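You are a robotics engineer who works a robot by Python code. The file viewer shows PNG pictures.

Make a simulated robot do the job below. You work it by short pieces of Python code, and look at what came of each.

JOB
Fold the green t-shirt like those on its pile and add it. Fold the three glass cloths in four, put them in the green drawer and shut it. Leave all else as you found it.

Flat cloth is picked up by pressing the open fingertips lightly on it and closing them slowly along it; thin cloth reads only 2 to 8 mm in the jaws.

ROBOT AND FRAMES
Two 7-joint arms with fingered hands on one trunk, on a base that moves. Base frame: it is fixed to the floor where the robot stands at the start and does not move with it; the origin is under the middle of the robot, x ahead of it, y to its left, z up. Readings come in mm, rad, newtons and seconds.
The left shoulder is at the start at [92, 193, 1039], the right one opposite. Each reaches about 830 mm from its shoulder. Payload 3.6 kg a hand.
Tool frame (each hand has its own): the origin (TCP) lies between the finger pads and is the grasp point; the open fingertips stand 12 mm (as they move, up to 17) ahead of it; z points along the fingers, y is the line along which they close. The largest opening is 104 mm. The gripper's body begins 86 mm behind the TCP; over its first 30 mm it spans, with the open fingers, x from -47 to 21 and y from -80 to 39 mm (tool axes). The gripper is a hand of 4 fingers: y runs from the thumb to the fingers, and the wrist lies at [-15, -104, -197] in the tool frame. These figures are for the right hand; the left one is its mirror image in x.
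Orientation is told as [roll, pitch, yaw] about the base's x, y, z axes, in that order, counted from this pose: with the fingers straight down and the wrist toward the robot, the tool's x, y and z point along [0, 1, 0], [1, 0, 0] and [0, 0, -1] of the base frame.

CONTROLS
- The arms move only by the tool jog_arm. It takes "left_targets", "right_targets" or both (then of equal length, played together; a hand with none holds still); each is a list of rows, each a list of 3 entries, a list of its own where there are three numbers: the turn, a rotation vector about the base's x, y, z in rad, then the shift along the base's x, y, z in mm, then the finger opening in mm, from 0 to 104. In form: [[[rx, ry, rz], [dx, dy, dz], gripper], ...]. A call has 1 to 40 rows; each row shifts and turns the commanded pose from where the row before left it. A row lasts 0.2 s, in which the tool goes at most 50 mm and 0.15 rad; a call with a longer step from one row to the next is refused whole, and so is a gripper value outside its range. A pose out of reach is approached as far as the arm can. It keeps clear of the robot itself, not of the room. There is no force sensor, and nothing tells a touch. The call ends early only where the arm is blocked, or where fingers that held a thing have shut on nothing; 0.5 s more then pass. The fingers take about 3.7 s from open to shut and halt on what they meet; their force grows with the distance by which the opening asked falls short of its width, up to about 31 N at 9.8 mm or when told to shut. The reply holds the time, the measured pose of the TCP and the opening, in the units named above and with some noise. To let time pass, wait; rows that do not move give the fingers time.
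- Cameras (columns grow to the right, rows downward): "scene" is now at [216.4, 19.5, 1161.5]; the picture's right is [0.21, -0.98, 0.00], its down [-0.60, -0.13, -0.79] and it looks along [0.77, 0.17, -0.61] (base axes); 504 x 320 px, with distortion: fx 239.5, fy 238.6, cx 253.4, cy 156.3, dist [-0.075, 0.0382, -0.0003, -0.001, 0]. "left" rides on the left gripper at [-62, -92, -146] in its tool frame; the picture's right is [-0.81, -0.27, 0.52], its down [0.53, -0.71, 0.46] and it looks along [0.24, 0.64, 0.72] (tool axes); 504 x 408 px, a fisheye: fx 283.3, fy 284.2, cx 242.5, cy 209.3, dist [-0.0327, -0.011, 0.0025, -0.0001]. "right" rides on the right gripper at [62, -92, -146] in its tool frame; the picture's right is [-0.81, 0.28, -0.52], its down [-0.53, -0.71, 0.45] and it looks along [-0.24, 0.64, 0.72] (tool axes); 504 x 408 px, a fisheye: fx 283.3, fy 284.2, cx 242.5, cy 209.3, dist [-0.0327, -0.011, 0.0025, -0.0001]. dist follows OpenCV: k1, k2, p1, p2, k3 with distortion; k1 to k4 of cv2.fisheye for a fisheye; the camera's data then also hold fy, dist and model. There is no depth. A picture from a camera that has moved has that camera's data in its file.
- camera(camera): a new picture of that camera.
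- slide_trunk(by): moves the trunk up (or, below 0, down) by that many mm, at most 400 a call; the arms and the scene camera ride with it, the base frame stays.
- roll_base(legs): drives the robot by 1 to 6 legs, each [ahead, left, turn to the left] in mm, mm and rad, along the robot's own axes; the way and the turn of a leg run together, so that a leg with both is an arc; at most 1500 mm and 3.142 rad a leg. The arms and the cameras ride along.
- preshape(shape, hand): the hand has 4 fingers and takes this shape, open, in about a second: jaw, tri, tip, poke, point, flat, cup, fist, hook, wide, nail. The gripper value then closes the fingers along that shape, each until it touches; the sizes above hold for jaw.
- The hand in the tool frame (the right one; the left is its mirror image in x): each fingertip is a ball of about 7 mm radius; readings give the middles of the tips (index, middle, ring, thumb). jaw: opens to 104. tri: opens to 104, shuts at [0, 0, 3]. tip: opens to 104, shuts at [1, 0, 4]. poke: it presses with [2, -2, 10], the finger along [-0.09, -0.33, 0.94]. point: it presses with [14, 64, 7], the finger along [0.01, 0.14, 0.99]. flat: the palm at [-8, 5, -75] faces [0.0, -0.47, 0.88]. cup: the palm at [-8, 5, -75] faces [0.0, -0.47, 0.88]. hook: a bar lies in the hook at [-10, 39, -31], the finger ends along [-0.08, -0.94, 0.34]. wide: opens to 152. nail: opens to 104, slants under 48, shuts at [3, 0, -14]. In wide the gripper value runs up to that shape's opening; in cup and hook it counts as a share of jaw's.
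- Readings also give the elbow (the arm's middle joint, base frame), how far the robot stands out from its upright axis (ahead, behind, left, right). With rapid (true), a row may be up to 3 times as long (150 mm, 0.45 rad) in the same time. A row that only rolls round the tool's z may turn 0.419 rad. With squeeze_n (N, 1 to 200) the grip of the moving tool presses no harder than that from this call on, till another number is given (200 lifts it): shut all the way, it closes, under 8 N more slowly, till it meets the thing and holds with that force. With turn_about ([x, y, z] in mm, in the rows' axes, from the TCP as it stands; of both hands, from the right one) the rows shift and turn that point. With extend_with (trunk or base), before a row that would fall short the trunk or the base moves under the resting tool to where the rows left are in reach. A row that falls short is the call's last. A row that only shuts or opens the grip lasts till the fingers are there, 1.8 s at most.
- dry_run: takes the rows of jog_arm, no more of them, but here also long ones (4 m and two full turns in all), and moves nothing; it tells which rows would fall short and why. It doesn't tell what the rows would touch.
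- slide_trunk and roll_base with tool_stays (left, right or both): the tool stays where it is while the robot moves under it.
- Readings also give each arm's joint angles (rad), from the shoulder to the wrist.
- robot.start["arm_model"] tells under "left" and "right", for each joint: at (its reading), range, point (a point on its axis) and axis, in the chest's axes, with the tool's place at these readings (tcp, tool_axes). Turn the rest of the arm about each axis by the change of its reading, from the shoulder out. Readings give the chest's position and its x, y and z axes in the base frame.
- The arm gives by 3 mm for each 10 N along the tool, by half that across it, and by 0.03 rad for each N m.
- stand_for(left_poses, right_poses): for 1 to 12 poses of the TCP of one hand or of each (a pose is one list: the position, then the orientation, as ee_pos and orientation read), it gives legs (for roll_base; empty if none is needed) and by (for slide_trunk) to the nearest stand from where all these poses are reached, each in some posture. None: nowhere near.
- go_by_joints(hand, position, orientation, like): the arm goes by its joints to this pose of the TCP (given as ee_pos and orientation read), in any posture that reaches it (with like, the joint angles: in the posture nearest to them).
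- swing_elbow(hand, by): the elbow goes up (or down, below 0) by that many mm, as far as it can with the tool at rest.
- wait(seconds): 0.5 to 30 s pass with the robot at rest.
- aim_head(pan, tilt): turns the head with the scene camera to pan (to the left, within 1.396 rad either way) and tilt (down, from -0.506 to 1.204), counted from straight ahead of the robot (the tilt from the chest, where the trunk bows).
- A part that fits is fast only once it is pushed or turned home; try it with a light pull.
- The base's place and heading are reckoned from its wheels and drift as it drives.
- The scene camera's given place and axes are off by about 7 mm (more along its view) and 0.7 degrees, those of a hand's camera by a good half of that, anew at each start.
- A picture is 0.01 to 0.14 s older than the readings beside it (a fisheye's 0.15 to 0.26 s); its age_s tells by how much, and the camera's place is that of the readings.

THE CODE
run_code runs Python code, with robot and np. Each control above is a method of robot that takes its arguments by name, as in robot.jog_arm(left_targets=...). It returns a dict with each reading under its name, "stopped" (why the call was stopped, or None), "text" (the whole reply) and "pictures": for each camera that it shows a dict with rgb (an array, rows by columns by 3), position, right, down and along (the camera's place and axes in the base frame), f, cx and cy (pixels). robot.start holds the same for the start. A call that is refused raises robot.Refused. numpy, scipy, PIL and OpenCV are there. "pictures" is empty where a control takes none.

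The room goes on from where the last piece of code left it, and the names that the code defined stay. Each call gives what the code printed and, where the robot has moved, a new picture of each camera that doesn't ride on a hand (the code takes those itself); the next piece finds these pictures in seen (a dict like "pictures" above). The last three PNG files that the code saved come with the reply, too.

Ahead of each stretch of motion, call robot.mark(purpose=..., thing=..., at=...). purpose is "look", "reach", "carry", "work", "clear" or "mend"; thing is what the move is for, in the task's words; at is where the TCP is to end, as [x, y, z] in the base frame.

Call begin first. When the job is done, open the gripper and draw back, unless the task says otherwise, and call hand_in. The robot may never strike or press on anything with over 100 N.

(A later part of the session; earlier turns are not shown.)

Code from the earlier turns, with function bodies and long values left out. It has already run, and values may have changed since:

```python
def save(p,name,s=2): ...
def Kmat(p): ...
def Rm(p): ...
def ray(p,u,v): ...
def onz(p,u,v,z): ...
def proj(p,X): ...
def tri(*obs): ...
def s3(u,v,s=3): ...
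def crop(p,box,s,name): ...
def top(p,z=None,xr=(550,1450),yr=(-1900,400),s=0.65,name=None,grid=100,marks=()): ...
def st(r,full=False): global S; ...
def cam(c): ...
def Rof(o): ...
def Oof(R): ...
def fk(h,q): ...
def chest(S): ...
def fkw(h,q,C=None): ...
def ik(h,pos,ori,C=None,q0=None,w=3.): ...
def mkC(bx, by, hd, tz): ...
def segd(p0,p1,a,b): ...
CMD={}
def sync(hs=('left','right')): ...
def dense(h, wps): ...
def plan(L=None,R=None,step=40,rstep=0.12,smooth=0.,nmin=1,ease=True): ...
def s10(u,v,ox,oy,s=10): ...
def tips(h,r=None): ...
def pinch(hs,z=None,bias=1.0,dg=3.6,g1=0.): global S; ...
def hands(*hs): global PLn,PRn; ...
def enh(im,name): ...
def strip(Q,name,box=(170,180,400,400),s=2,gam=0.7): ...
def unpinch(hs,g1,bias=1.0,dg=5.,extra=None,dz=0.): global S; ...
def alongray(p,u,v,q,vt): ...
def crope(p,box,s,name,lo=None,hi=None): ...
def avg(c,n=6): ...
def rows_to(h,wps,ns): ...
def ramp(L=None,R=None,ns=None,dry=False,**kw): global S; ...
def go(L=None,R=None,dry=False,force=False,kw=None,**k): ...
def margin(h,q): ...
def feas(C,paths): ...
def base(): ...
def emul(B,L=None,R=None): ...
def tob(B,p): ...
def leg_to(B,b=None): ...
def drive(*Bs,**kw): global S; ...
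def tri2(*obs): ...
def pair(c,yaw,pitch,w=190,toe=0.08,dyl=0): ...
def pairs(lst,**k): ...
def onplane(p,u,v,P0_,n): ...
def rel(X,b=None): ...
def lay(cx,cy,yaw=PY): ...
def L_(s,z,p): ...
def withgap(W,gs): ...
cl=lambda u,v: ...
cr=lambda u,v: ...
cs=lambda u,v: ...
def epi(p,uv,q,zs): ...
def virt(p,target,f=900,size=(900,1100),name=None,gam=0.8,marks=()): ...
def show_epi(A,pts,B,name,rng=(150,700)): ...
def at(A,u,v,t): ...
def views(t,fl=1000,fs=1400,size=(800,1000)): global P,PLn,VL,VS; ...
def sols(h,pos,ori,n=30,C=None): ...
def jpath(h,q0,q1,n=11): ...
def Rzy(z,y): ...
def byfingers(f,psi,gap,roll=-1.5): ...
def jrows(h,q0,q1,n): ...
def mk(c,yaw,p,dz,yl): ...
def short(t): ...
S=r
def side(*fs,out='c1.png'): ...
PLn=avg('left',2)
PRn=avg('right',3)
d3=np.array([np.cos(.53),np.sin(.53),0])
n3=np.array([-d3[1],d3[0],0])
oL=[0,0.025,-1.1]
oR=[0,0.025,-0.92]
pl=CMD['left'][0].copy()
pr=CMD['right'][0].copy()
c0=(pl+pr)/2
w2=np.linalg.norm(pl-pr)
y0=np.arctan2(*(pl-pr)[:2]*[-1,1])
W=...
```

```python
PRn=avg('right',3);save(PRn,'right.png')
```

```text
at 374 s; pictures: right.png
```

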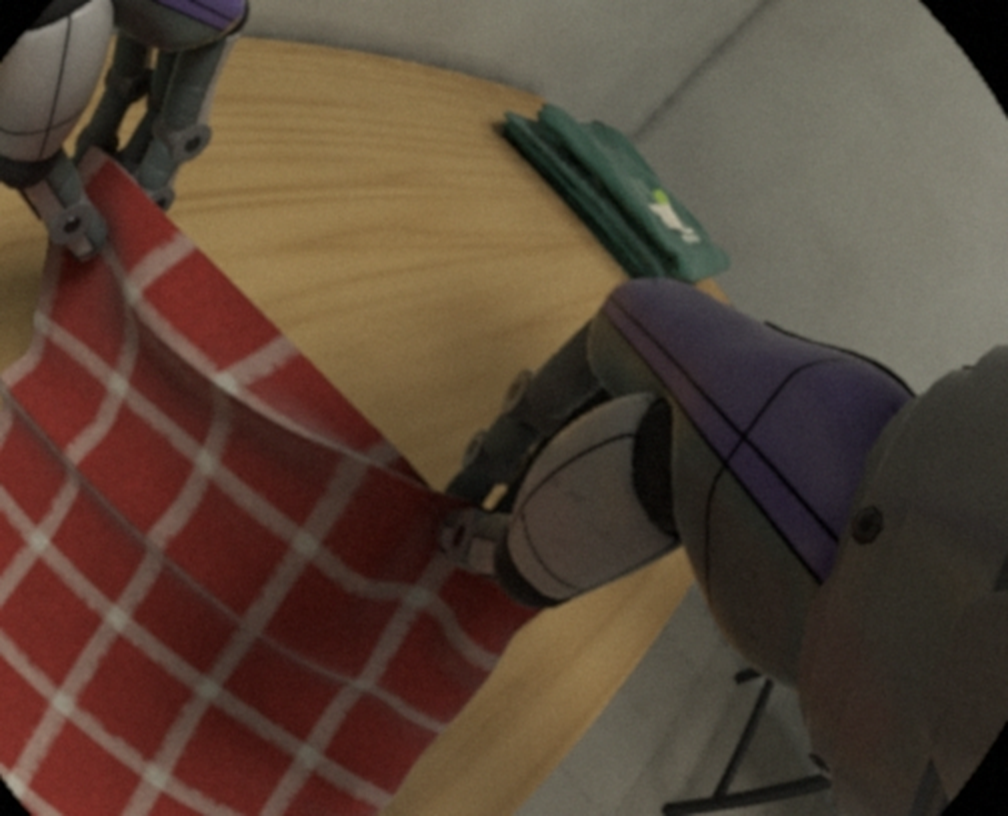

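```python
go(**{k:v[1:] for k,v in W.items()},step=25,rstep=0.1)
st(S)
P=avg('scene',2)
VS=virt(P,(915,-655,1000),f=900,size=(900,1000),name='c1.png')
hands()
```

```text
t 378.6 rows 19 err {'left': [0.3, -1.6, -0.6], 'right': [-1.8, -0.2, -2.1]} gaps 5.8 4.5
t 378.6 stopped None
left [908.0, -571.3, 1164.4] [0.0, -0.504, 0.002] gap 5.8 q [1.45, 0.316, -0.536, 2.342, 0.278, -1.984, 0.677] elb [714.0, -390.0, 1050.0]
right [920.5, -740.5, 1162.9] [0.0, -0.499, 0.174] gap 4.5 q [2.632, 0.827, -1.85, 2.361, 0.815, -1.316, 1.623] elb [702.0, -1072.0, 1318.0]
base [407.9, -695.0, 0.085] out [540.0, 260.0, 340.0, 470.0] chest [454.7, -689.5, 1201.4] [0.895, 0.0784, -0.4392] trunk [-424.0, 112.0]
at 379 s; pictures: scene, c1.png, left.png, right.png
```

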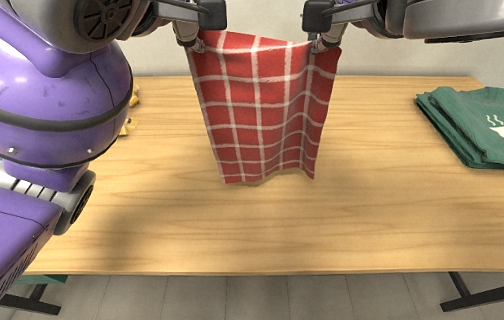

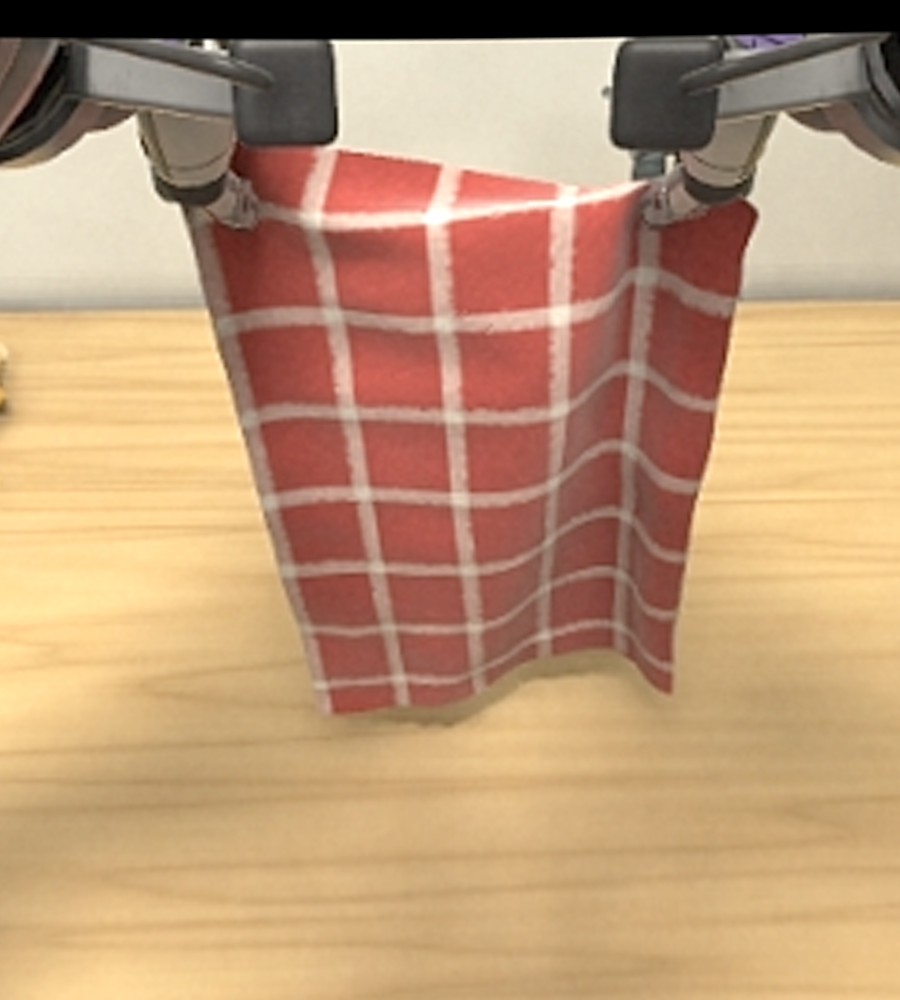

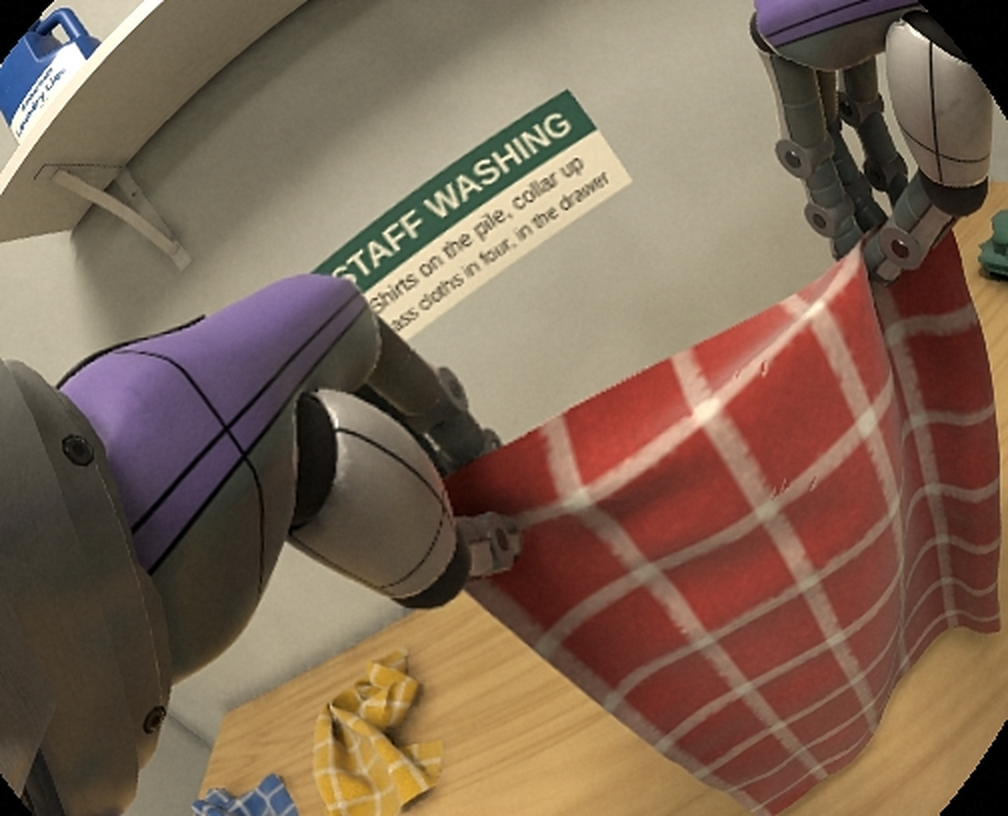

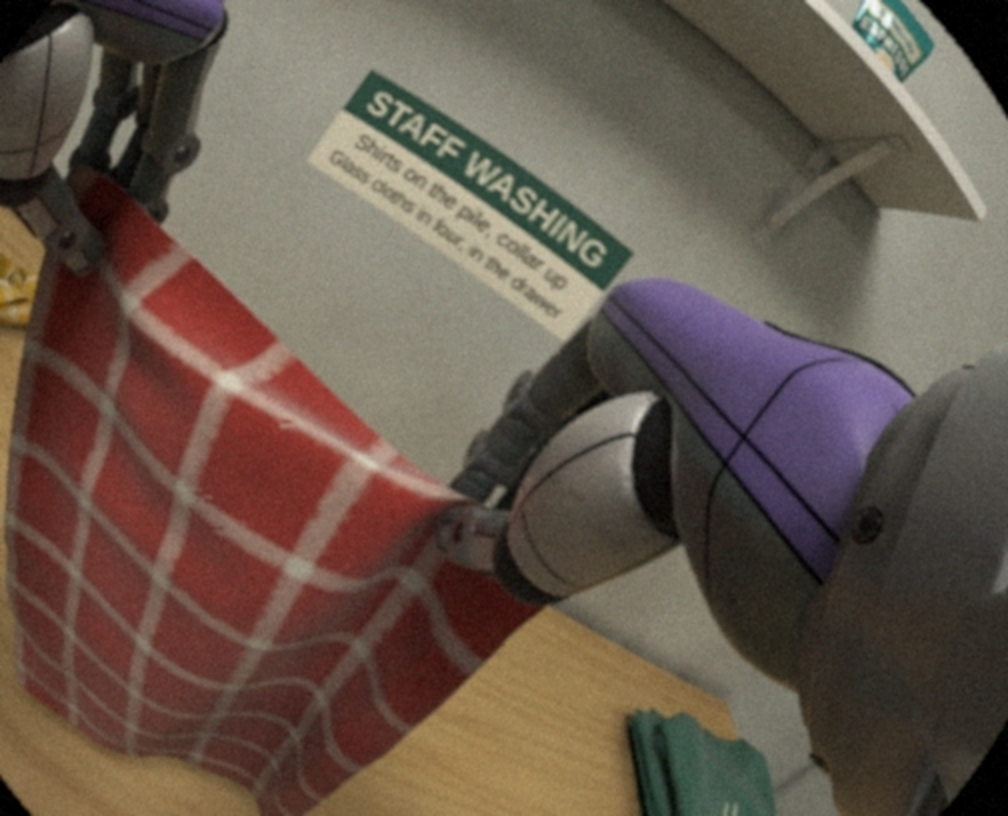

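```python
robot.mark(purpose='carry',thing='red glass cloth',at=[880,-130,1160])
r=robot.swing_elbow(hand='right',by=-260);st(r);sync()
B=[345,-190,0.085]
Wz=pairs([((905,-142,1150),0.085,-0.5),((850,-147,1105),0.085,-0.5),((700,-160,965),0.085,-0.4),((770,-154,915),0.085,-0.35),((845,-147,826),0.085,-0.45)],w=w2,toe=0.09)
print(short(emul(B,**Wz)))
```

```text
t 381.0 stopped None
left [908.2, -570.7, 1164.4] [0.0, -0.503, 0.0] gap 5.8 q [1.452, 0.314, -0.536, 2.34, 0.278, -1.986, 0.677] elb [714.0, -390.0, 1050.0]
right [920.6, -740.4, 1162.3] [0.002, -0.496, 0.175] gap 4.5 q [1.468, 0.405, -0.541, 2.361, 0.367, -1.96, 0.737] elb [759.0, -965.0, 1058.0]
base [407.9, -694.9, 0.085] out [540.0, 260.0, 340.0, 370.0] chest [454.9, -688.8, 1200.9] [0.8946, 0.0781, -0.4399] trunk [-424.0, 112.0]
left hand would fall short: row 3, 4 (row 3: joint 4 at its end (1 is at the shoulder); short by 163.0 mm and 0.07 rad; another posture of the arm reaches the last pose; with extend_with the robot looks for a place from which the rows are in reach) | right hand would fall short: row 3, 4 (row 3: joint 4 at its end (1 is at the s
at 381 s; pictures: scene
```

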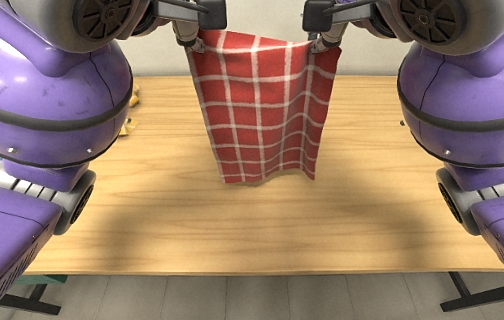

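```python
for bx in(240,200,170):
    print(bx,short(emul([bx,-200,0.085],**Wz)))
```

```text
240 OK
200 OK
170 OK
at 381 s; pictures: scene
```

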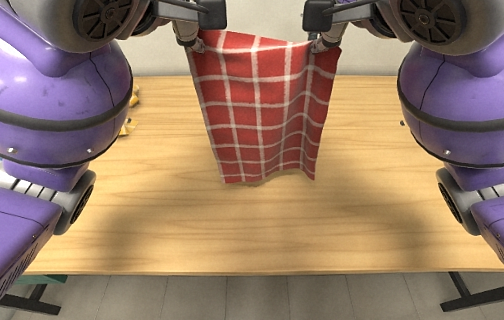

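```python
drive([220,-200,0.085])
P=avg('scene',2);save(P,'s.png',2)
top(P,z=802,xr=(560,1400),yr=(-600,400),s=1.0,name='top.png',grid=100)
```

```text
t 386.4 stopped None base [218.6, -199.9, 0.091] [718.9, -76.6, 1164.2] [732.5, -245.9, 1162.5] gaps 5.8 4.5
at 387 s; pictures: scene, s.png, top.png
```

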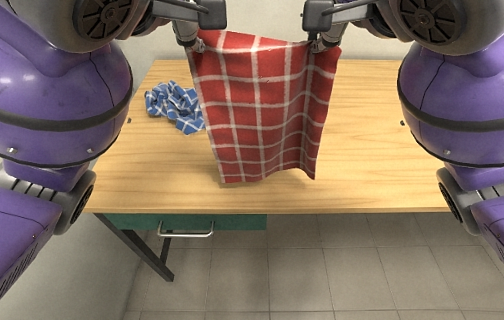

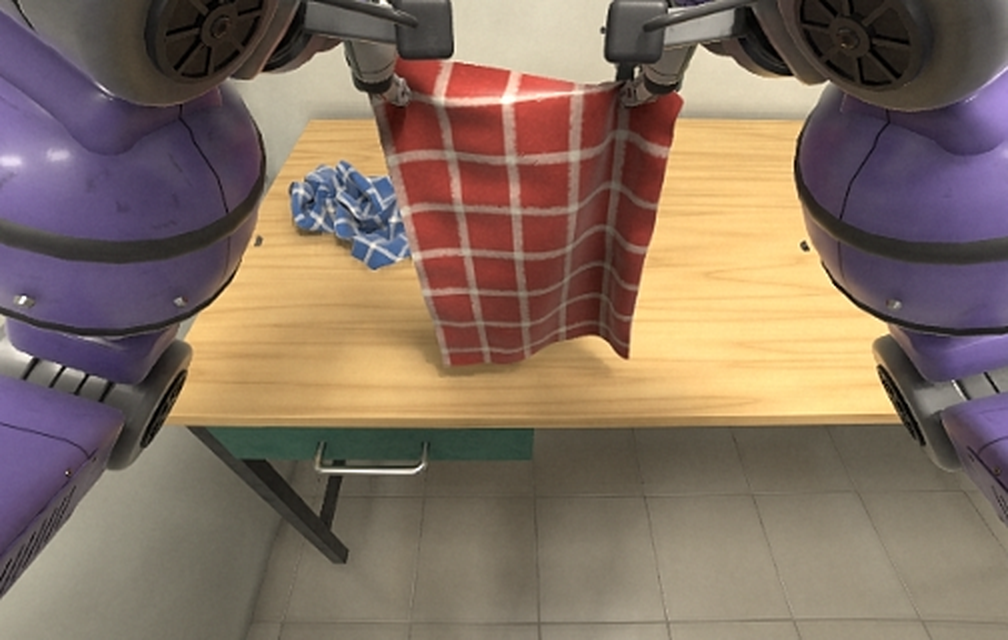

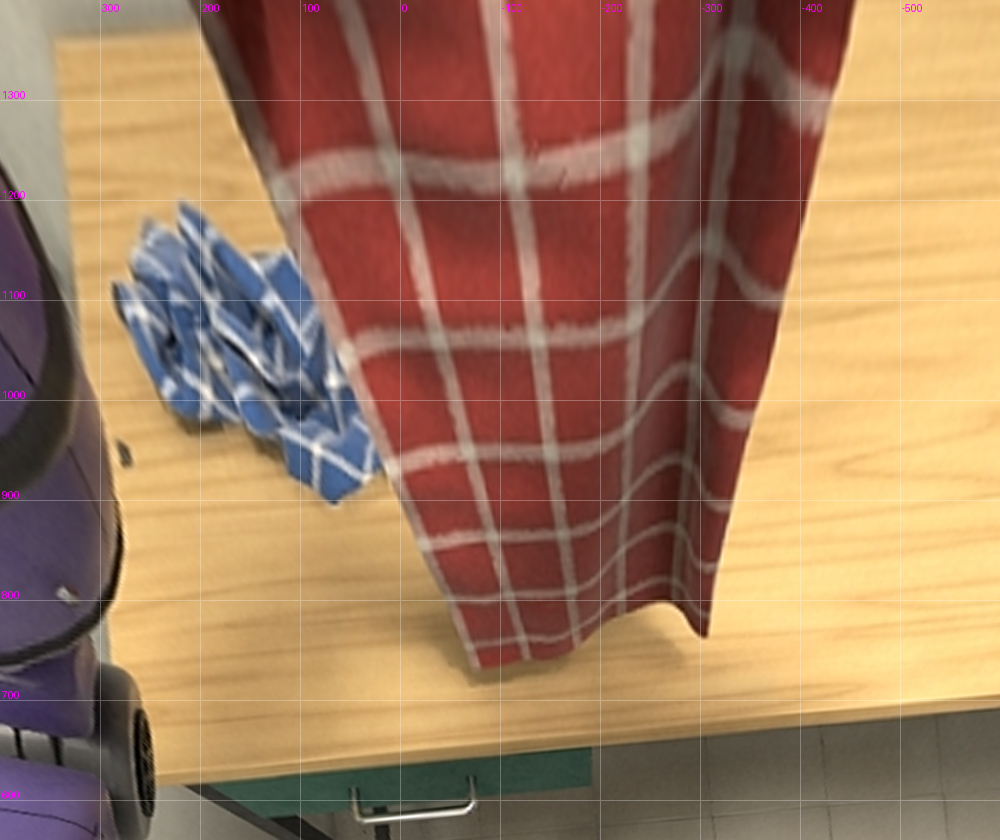

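```python
ya=0.088
def PW(lst,w,toe=0.09,g=0): return withgap(pairs(lst,w=w,toe=toe),[g]*len(lst))
robot.mark(purpose='work',thing='red glass cloth',at=[850,-62,828])
go(**PW([((945,-140,1160),ya,-0.6)],w2),step=22)
go(**PW([((875,-146,1112),ya,-0.55),((800,-153,1050),ya,-0.5),((712,-161,962),ya,-0.4)],w2),step=22)
P=avg('scene',2)
top(P,z=804,xr=(620,1020),yr=(-400,60),s=2.2,name='top.png',grid=50)
hands()
```

```text
t 390.1 rows 12 err {'left': [0.0, 0.3, -0.1], 'right': [-0.7, 0.8, 0.1]} gaps 5.8 4.5
t 394.1 rows 15 err {'left': [-0.9, 0.7, -0.7], 'right': [-1.3, 0.6, 0.2]} gaps 5.5 4.5
at 394 s; pictures: scene, top.png, left.png, right.png
```

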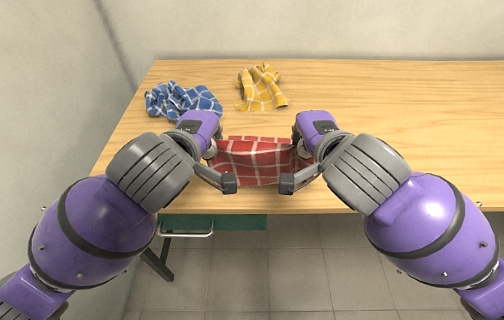

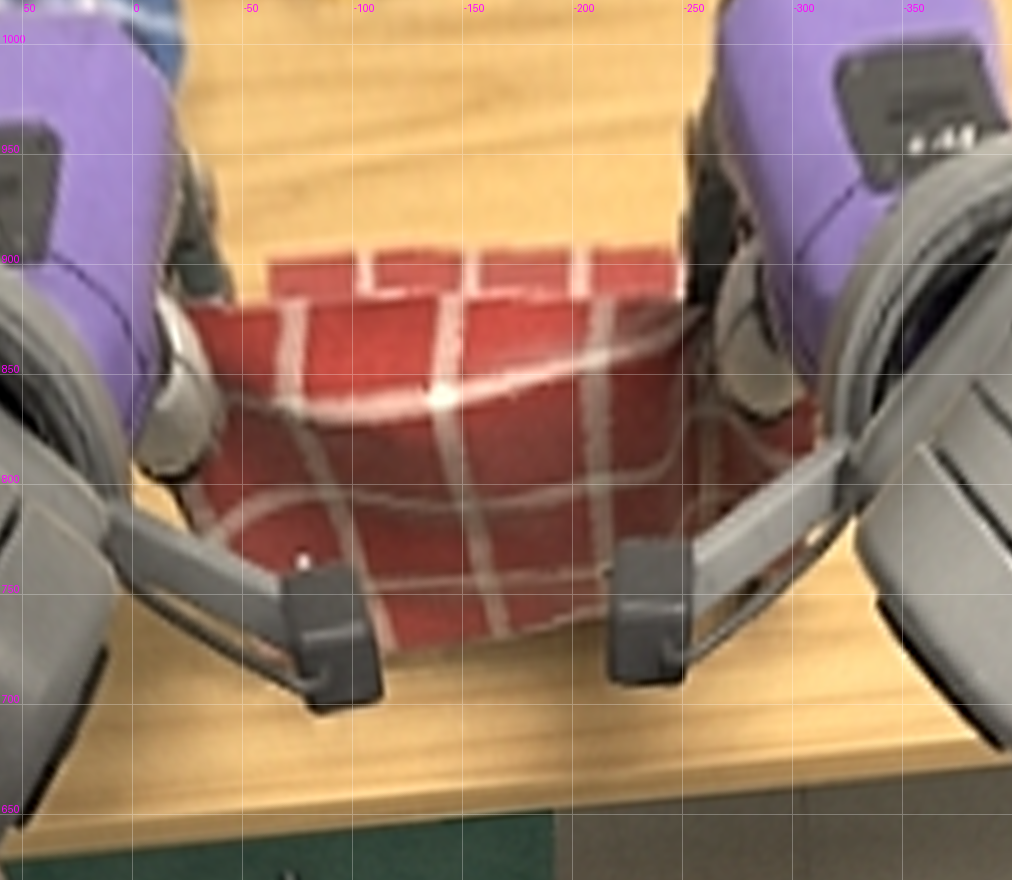

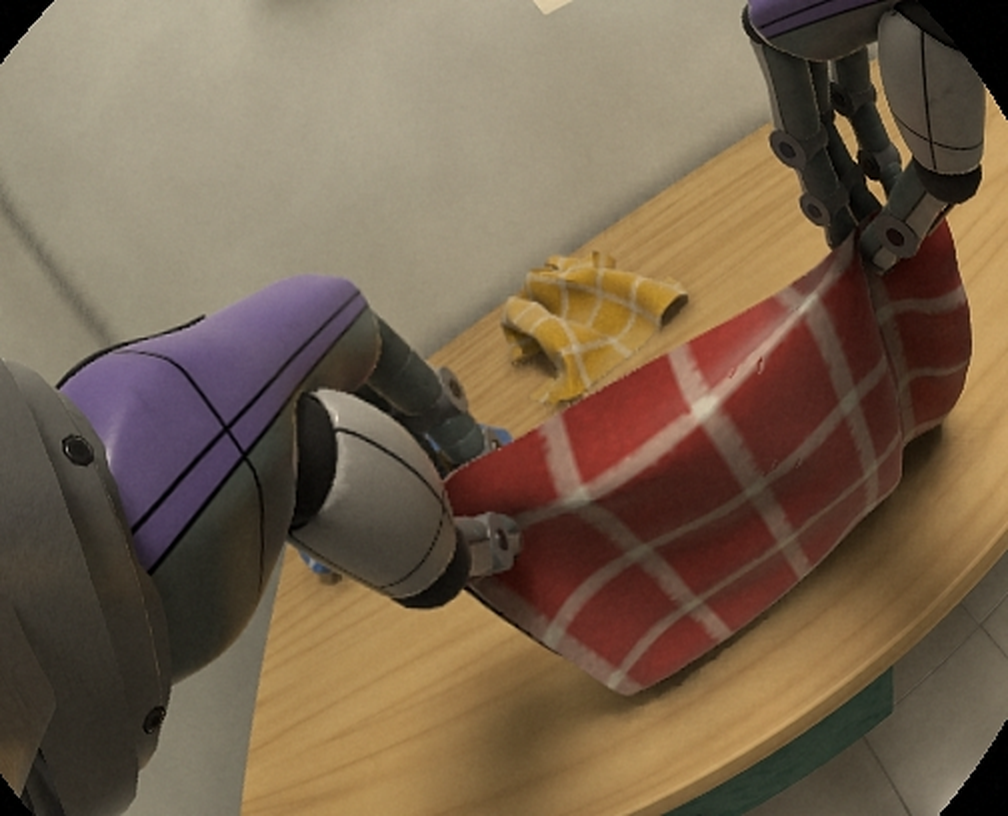

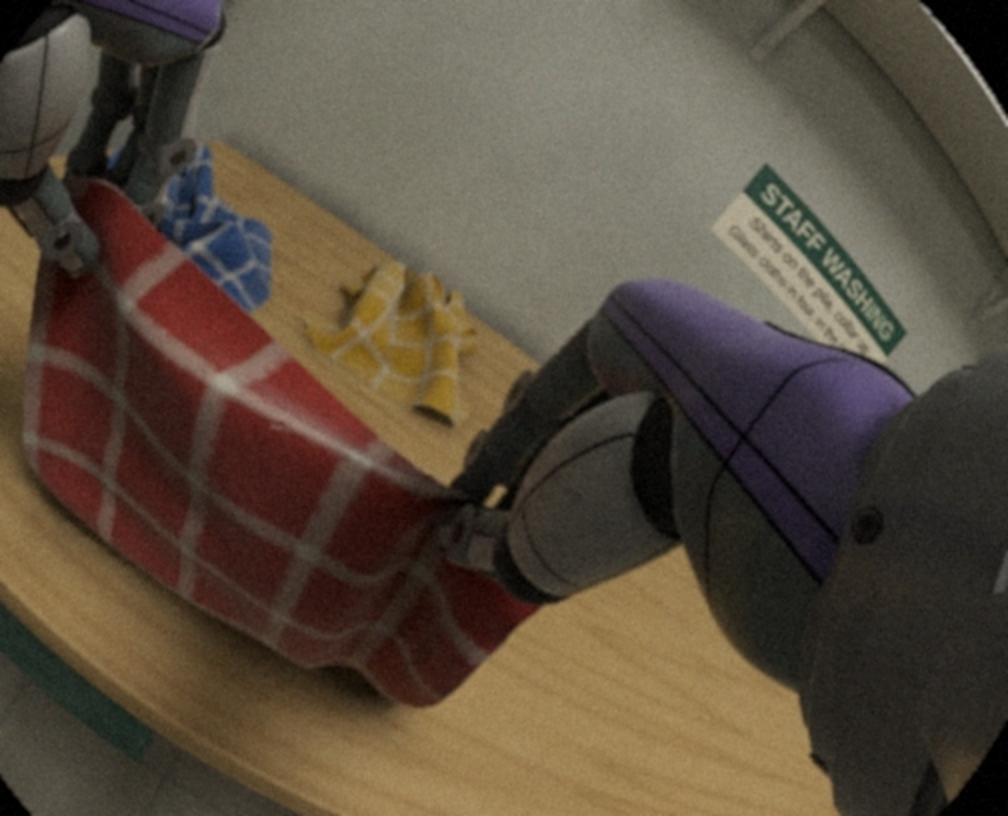

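```python
Lw=[((790,-80,925),[0,-0.2,-0.02],0),((850,-83,868),[0,0.05,-0.03],0),((872,-85,828),[0,0.15,-0.04],0)]
Rw=[((801,-250,925),[0,-0.35,0.15],0),((858,-253,868),[0,-0.35,0.14],0),((879,-255,830),[0,-0.35,0.13],0)]
go(L=Lw,R=Rw,step=18)
P=avg('scene',2)
top(P,z=808,xr=(620,1020),yr=(-400,60),s=2.2,name='top.png',grid=50)
hands()
```

```text
t 397.6 rows 14 err {'left': [-1.0, 0.6, -0.8], 'right': [-0.7, 1.3, 0.4]} gaps 5.5 4.5
at 398 s; pictures: scene, top.png, left.png, right.png
```

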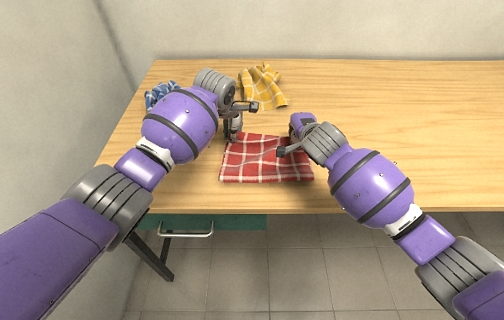

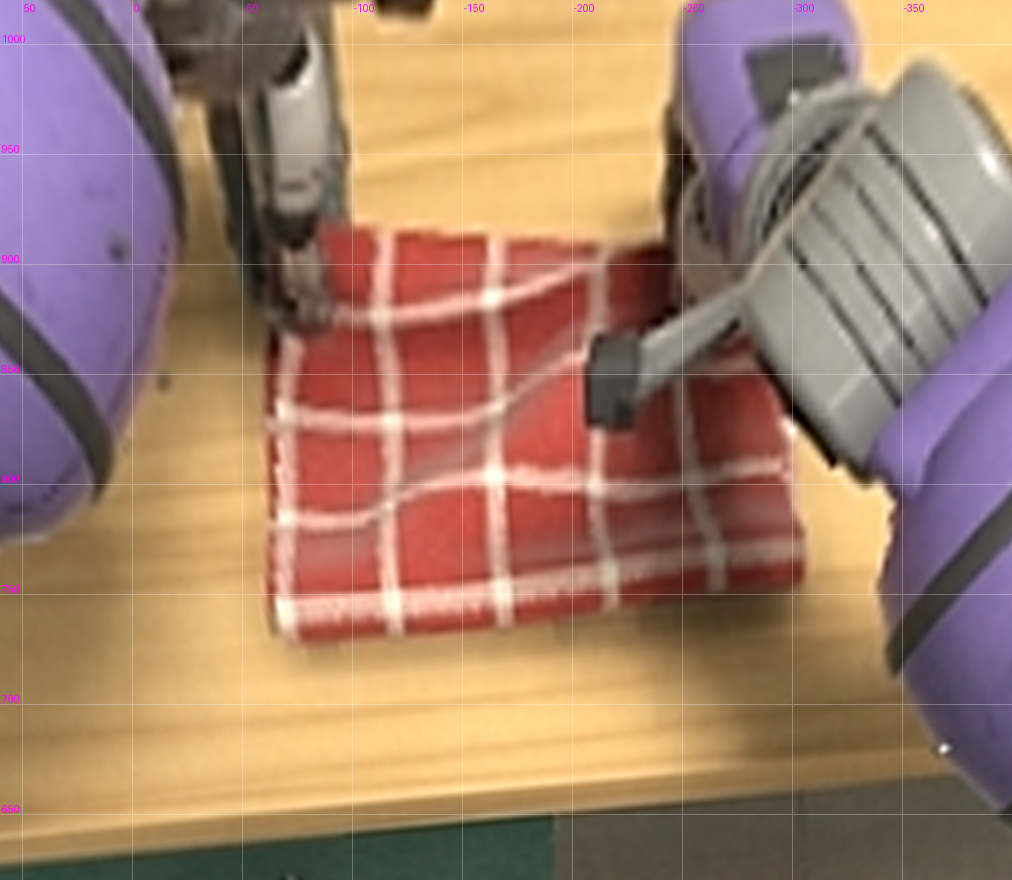

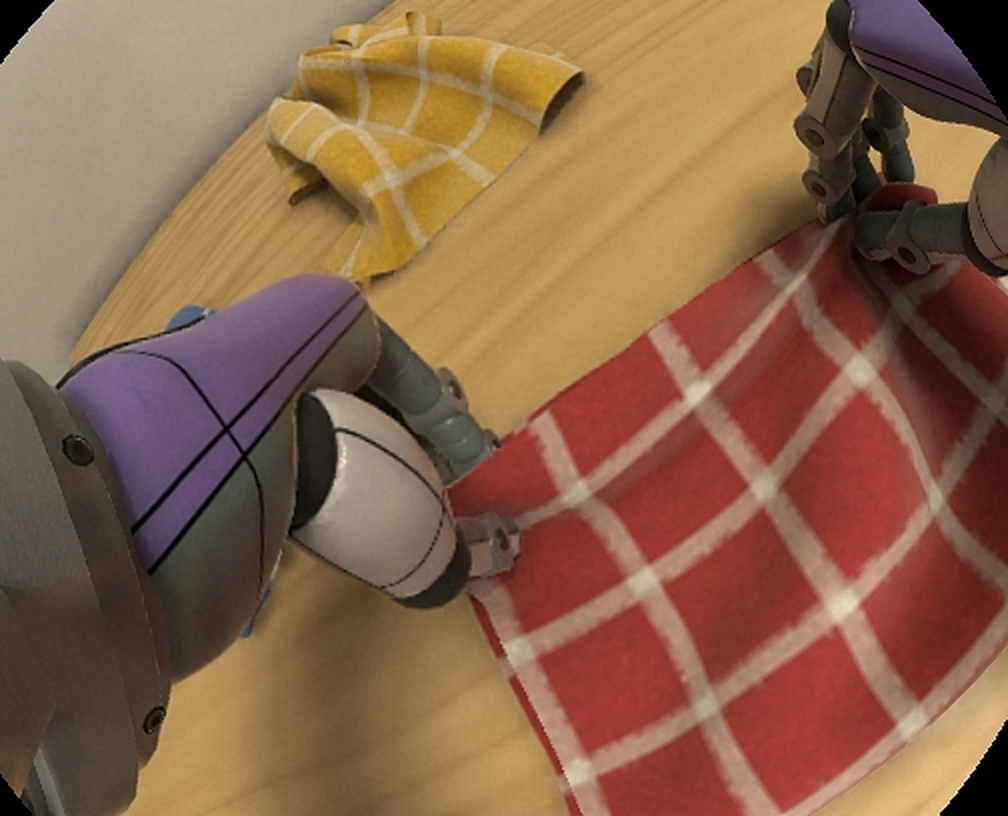

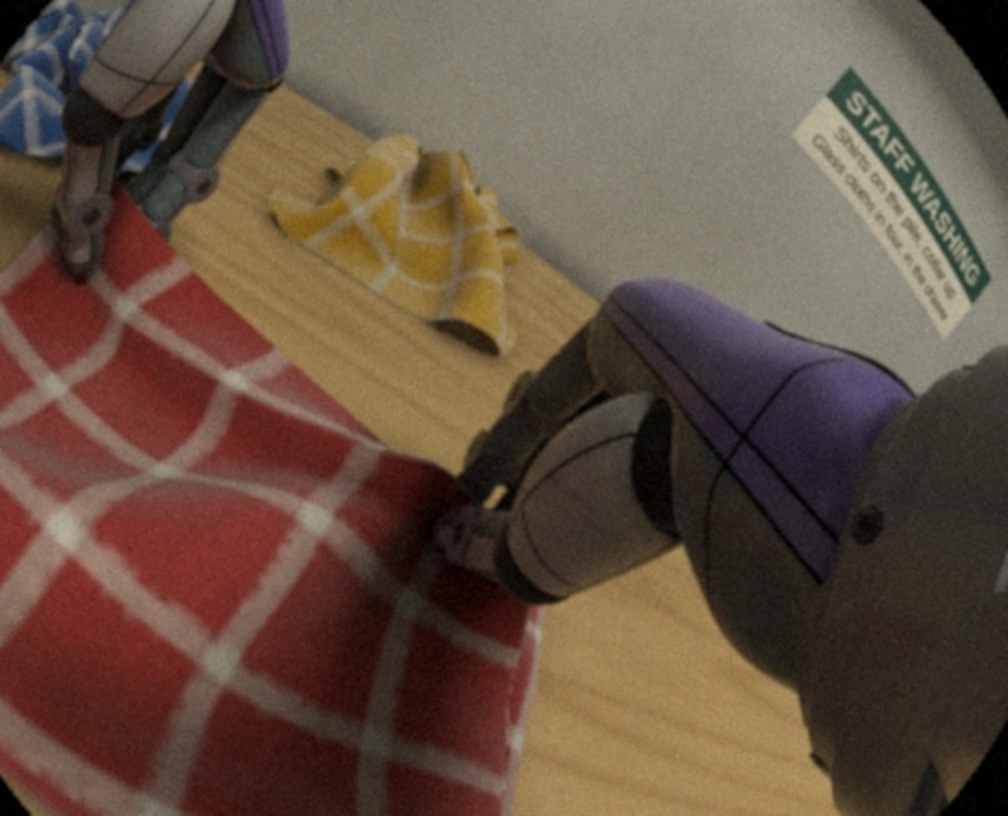

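```python
pl=CMD['left'][0].copy();pr=CMD['right'][0].copy()
robot.mark(purpose='clear',thing='red glass cloth',at=[860,-40,950])
ramp(L=[(pl+[16,6,1],[0,0.1,-0.04],46),(pl+[20,10,50],[0,0,-0.04],50),(pl+[0,70,130],[0,-0.15,-0.1],50)],
     R=[(pr+[18,6,3],[0,-0.25,0.13],46),(pr+[22,4,50],[0,-0.2,0.13],50),(pr+[0,-90,130],[0,-0.15,0.25],50)],ns=[7,3,4])
P=avg('scene',3)
top(P,z=810,xr=(620,1020),yr=(-400,60),s=2.2,name='top.png',grid=50)
hands()
```

```text
t 401.0 None [('left', 50.0, [871.3, -13.7, 957.5]), ('right', 49.5, [877.4, -343.9, 960.7])]
at 401 s; pictures: scene, top.png, left.png, right.png
```

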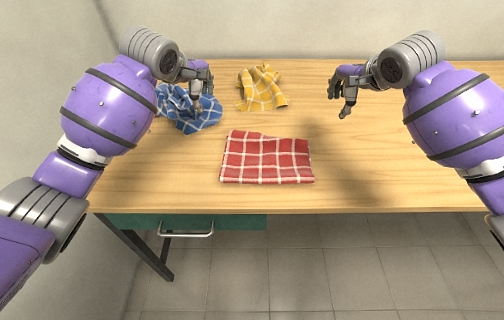

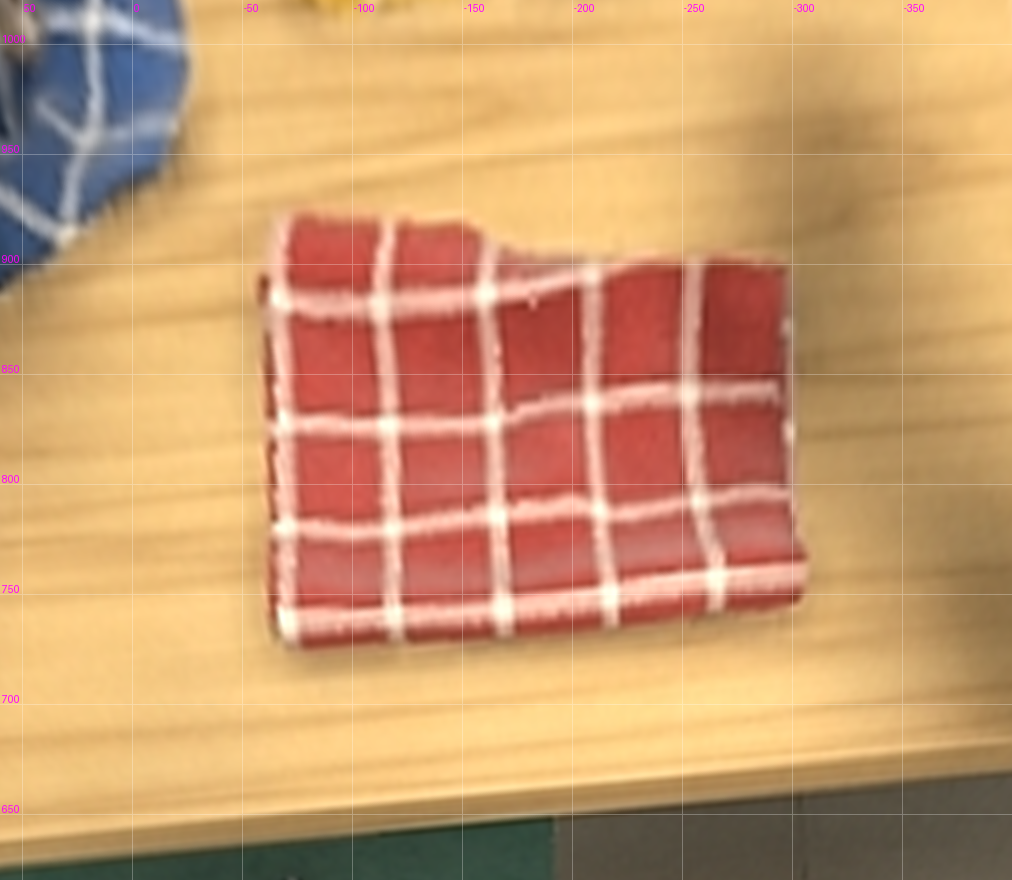

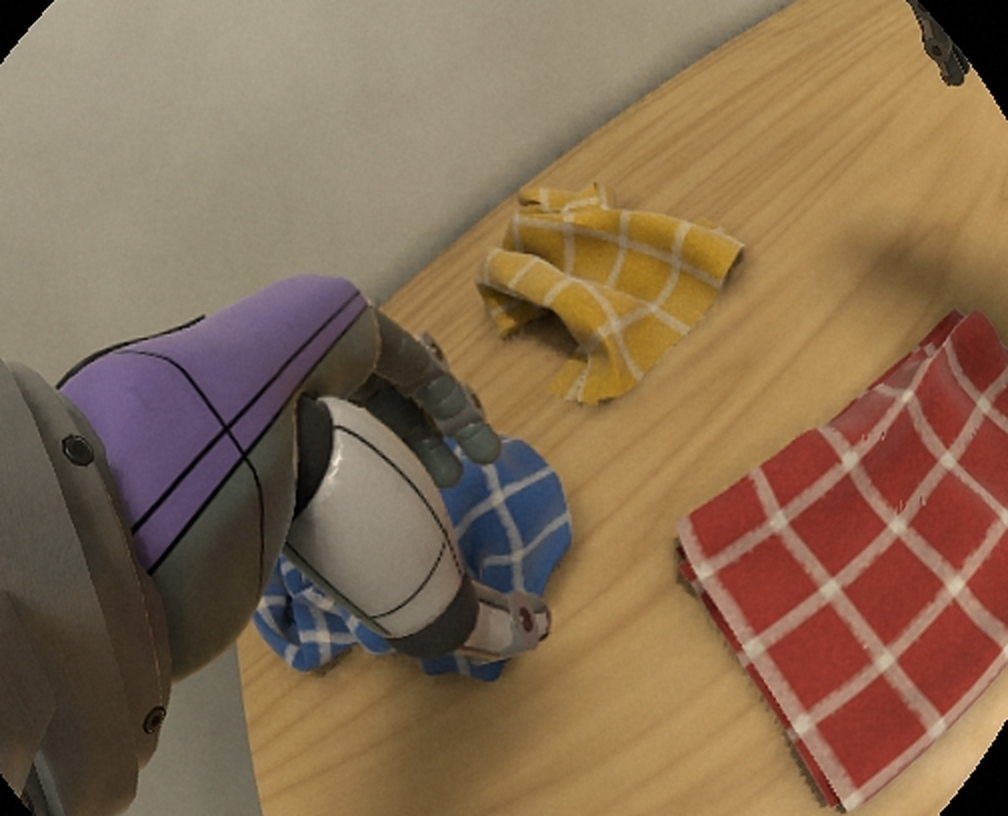

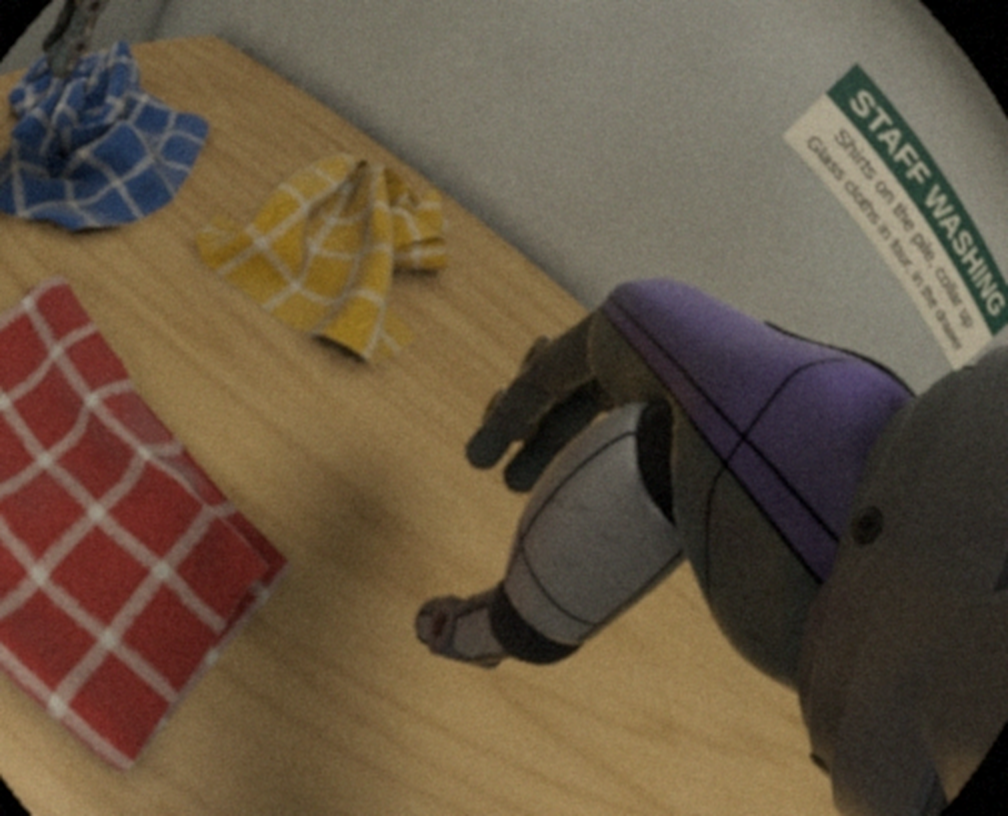

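```python
PLn=avg('left',3);PRn=avg('right',5);P=avg('scene',5)
VYl=virt(PLn,(1130,-140,815),f=1500,size=(1100,900),name='a.png',gam=0.7)
VYr=virt(PRn,(1130,-140,815),f=1400,size=(1100,900),name='b.png',gam=0.6)
VYs=virt(P,(1130,-140,815),f=3200,size=(1100,900),name='c.png',gam=1.3)
```

```text
at 401 s; pictures: a.png, b.png, c.png
```

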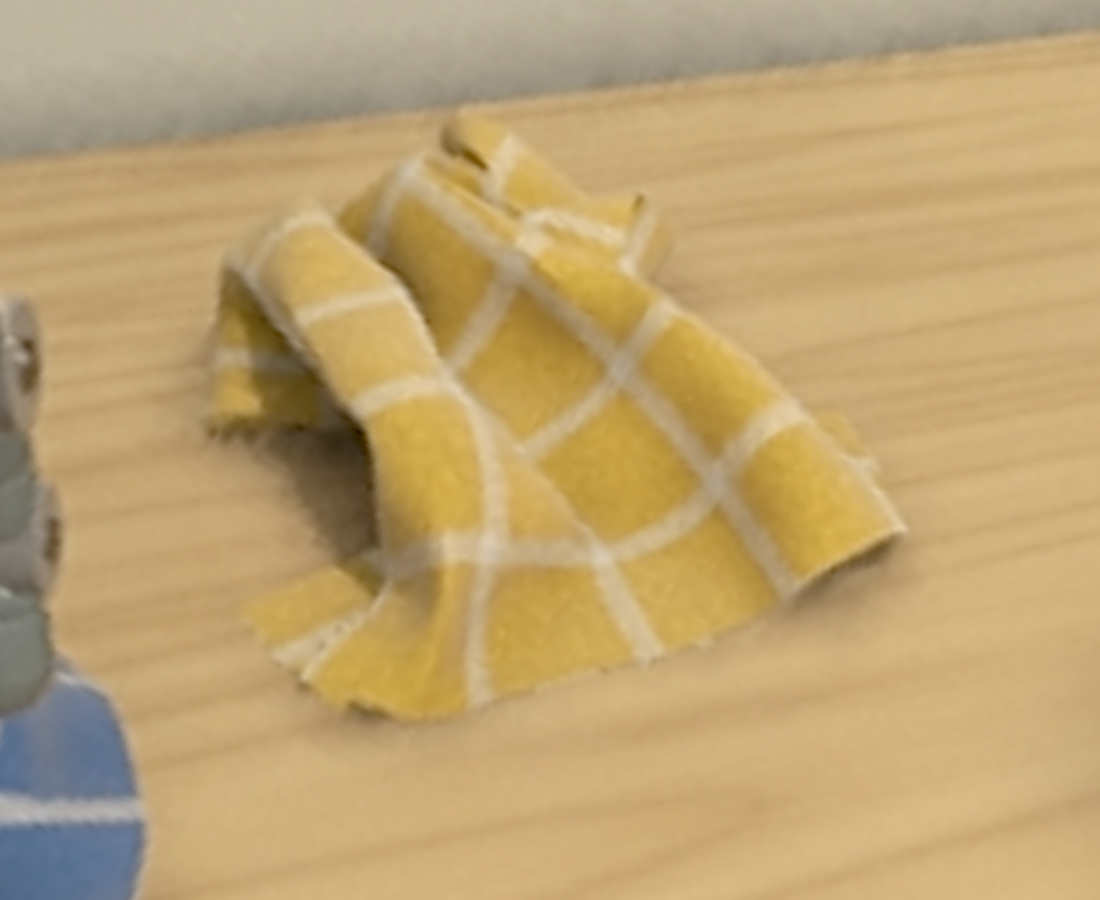

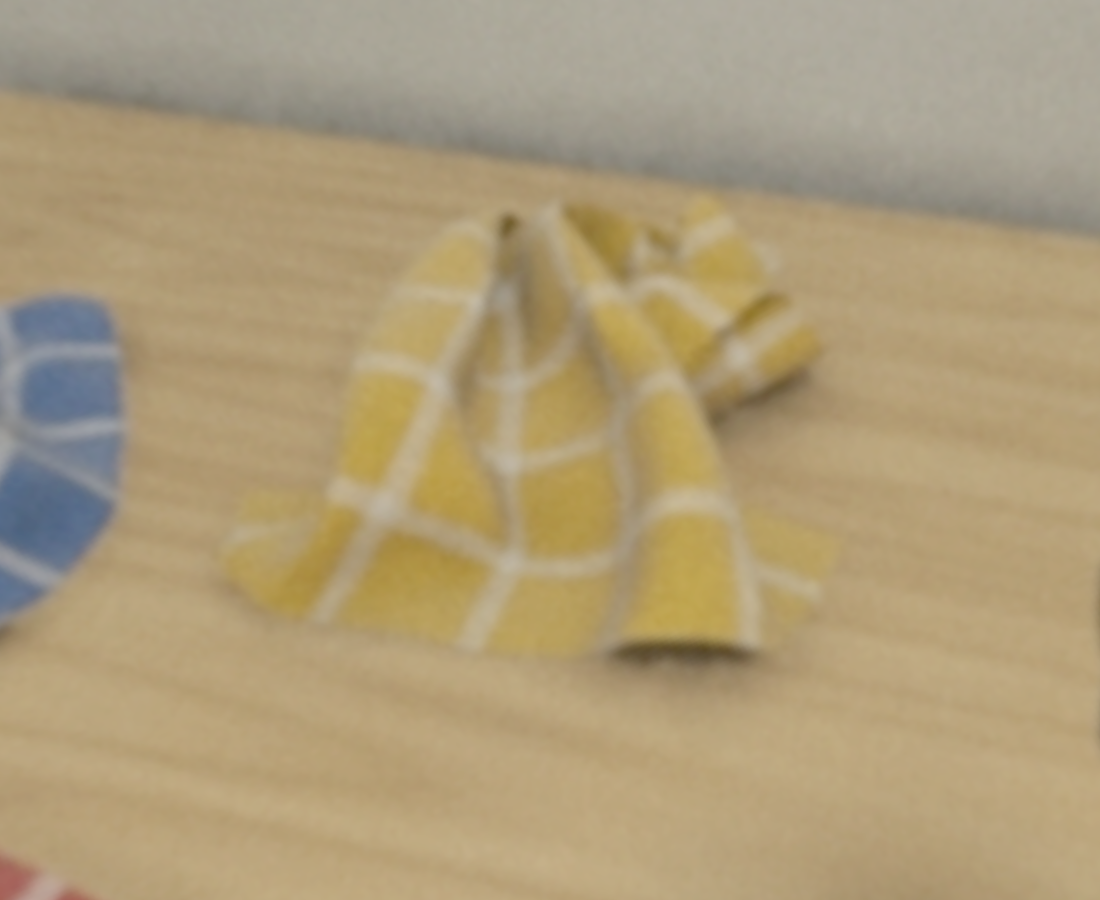

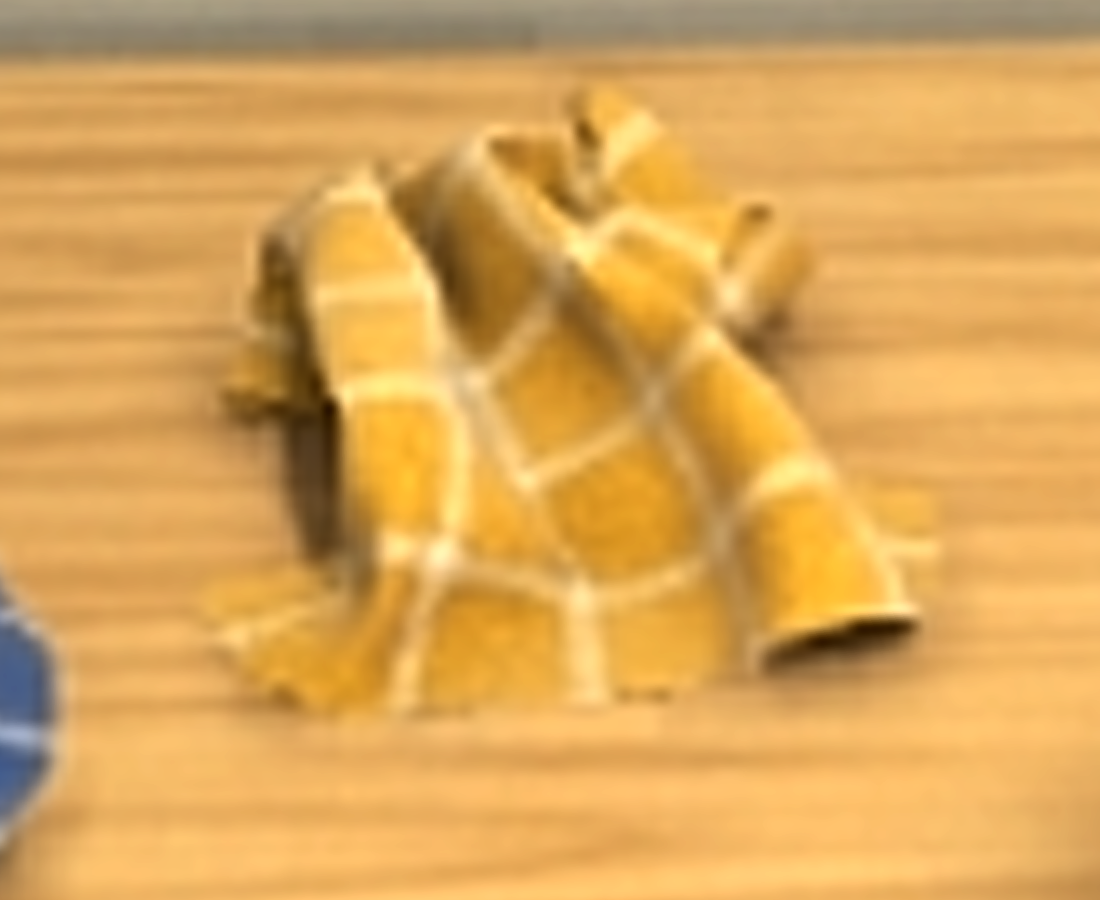

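```python
top(PLn,z=802,xr=(980,1220),yr=(-300,0),s=3,name='a.png',grid=20)
top(PRn,z=802,xr=(980,1220),yr=(-300,0),s=3,name='b.png',grid=20)
for nm,obs in dict(Lc=[(VYl,240,605),(VYs,195,595)],L1=[(VYl,280,660),(VYr,228,545),(VYs,228,640)],l2=[(VYl,480,703),(VYr,320,620),(VYs,402,705)],l3=[(VYl,652,658),(VYr,470,648),(VYs,592,700)],l4=[(VYl,788,598),(VYr,612,652),(VYs,757,662)],l5=[(VYl,903,530),(VYr,755,650),(VYs,915,612)],l6=[(VYl,875,468),(VYr,820,597),(VYs,935,548)],Rc=[(VYl,843,415),(VYr,842,545),(VYs,935,490)]).items():
    print(nm,tri(*obs))
```

```text
Lc (array([1146.2,  -35.8,  751.7]), [2.7, 2.7])
L1 (array([1056.8,  -55.1,  801.7]), [6.9, 4.7, 5.1])
l2 (array([1035.7, -104.4,  799.1]), [4.1, 2.6, 3.7])
l3 (array([1045. , -153.4,  796.9]), [4.1, 2.3, 3.7])
l4 (array([1057.1, -196.2,  801.5]), [3.7, 2.3, 3.0])
l5 (array([1072.5, -237.1,  807. ]), [4.4, 3.6, 2.6])
l6 (array([1115.5, -245.7,  798. ]), [4.1, 3.0, 1.8])
Rc (array([1144.4, -245.9,  798.9]), [4.8, 3.0, 3.0])
at 401 s; pictures: a.png, b.png
```

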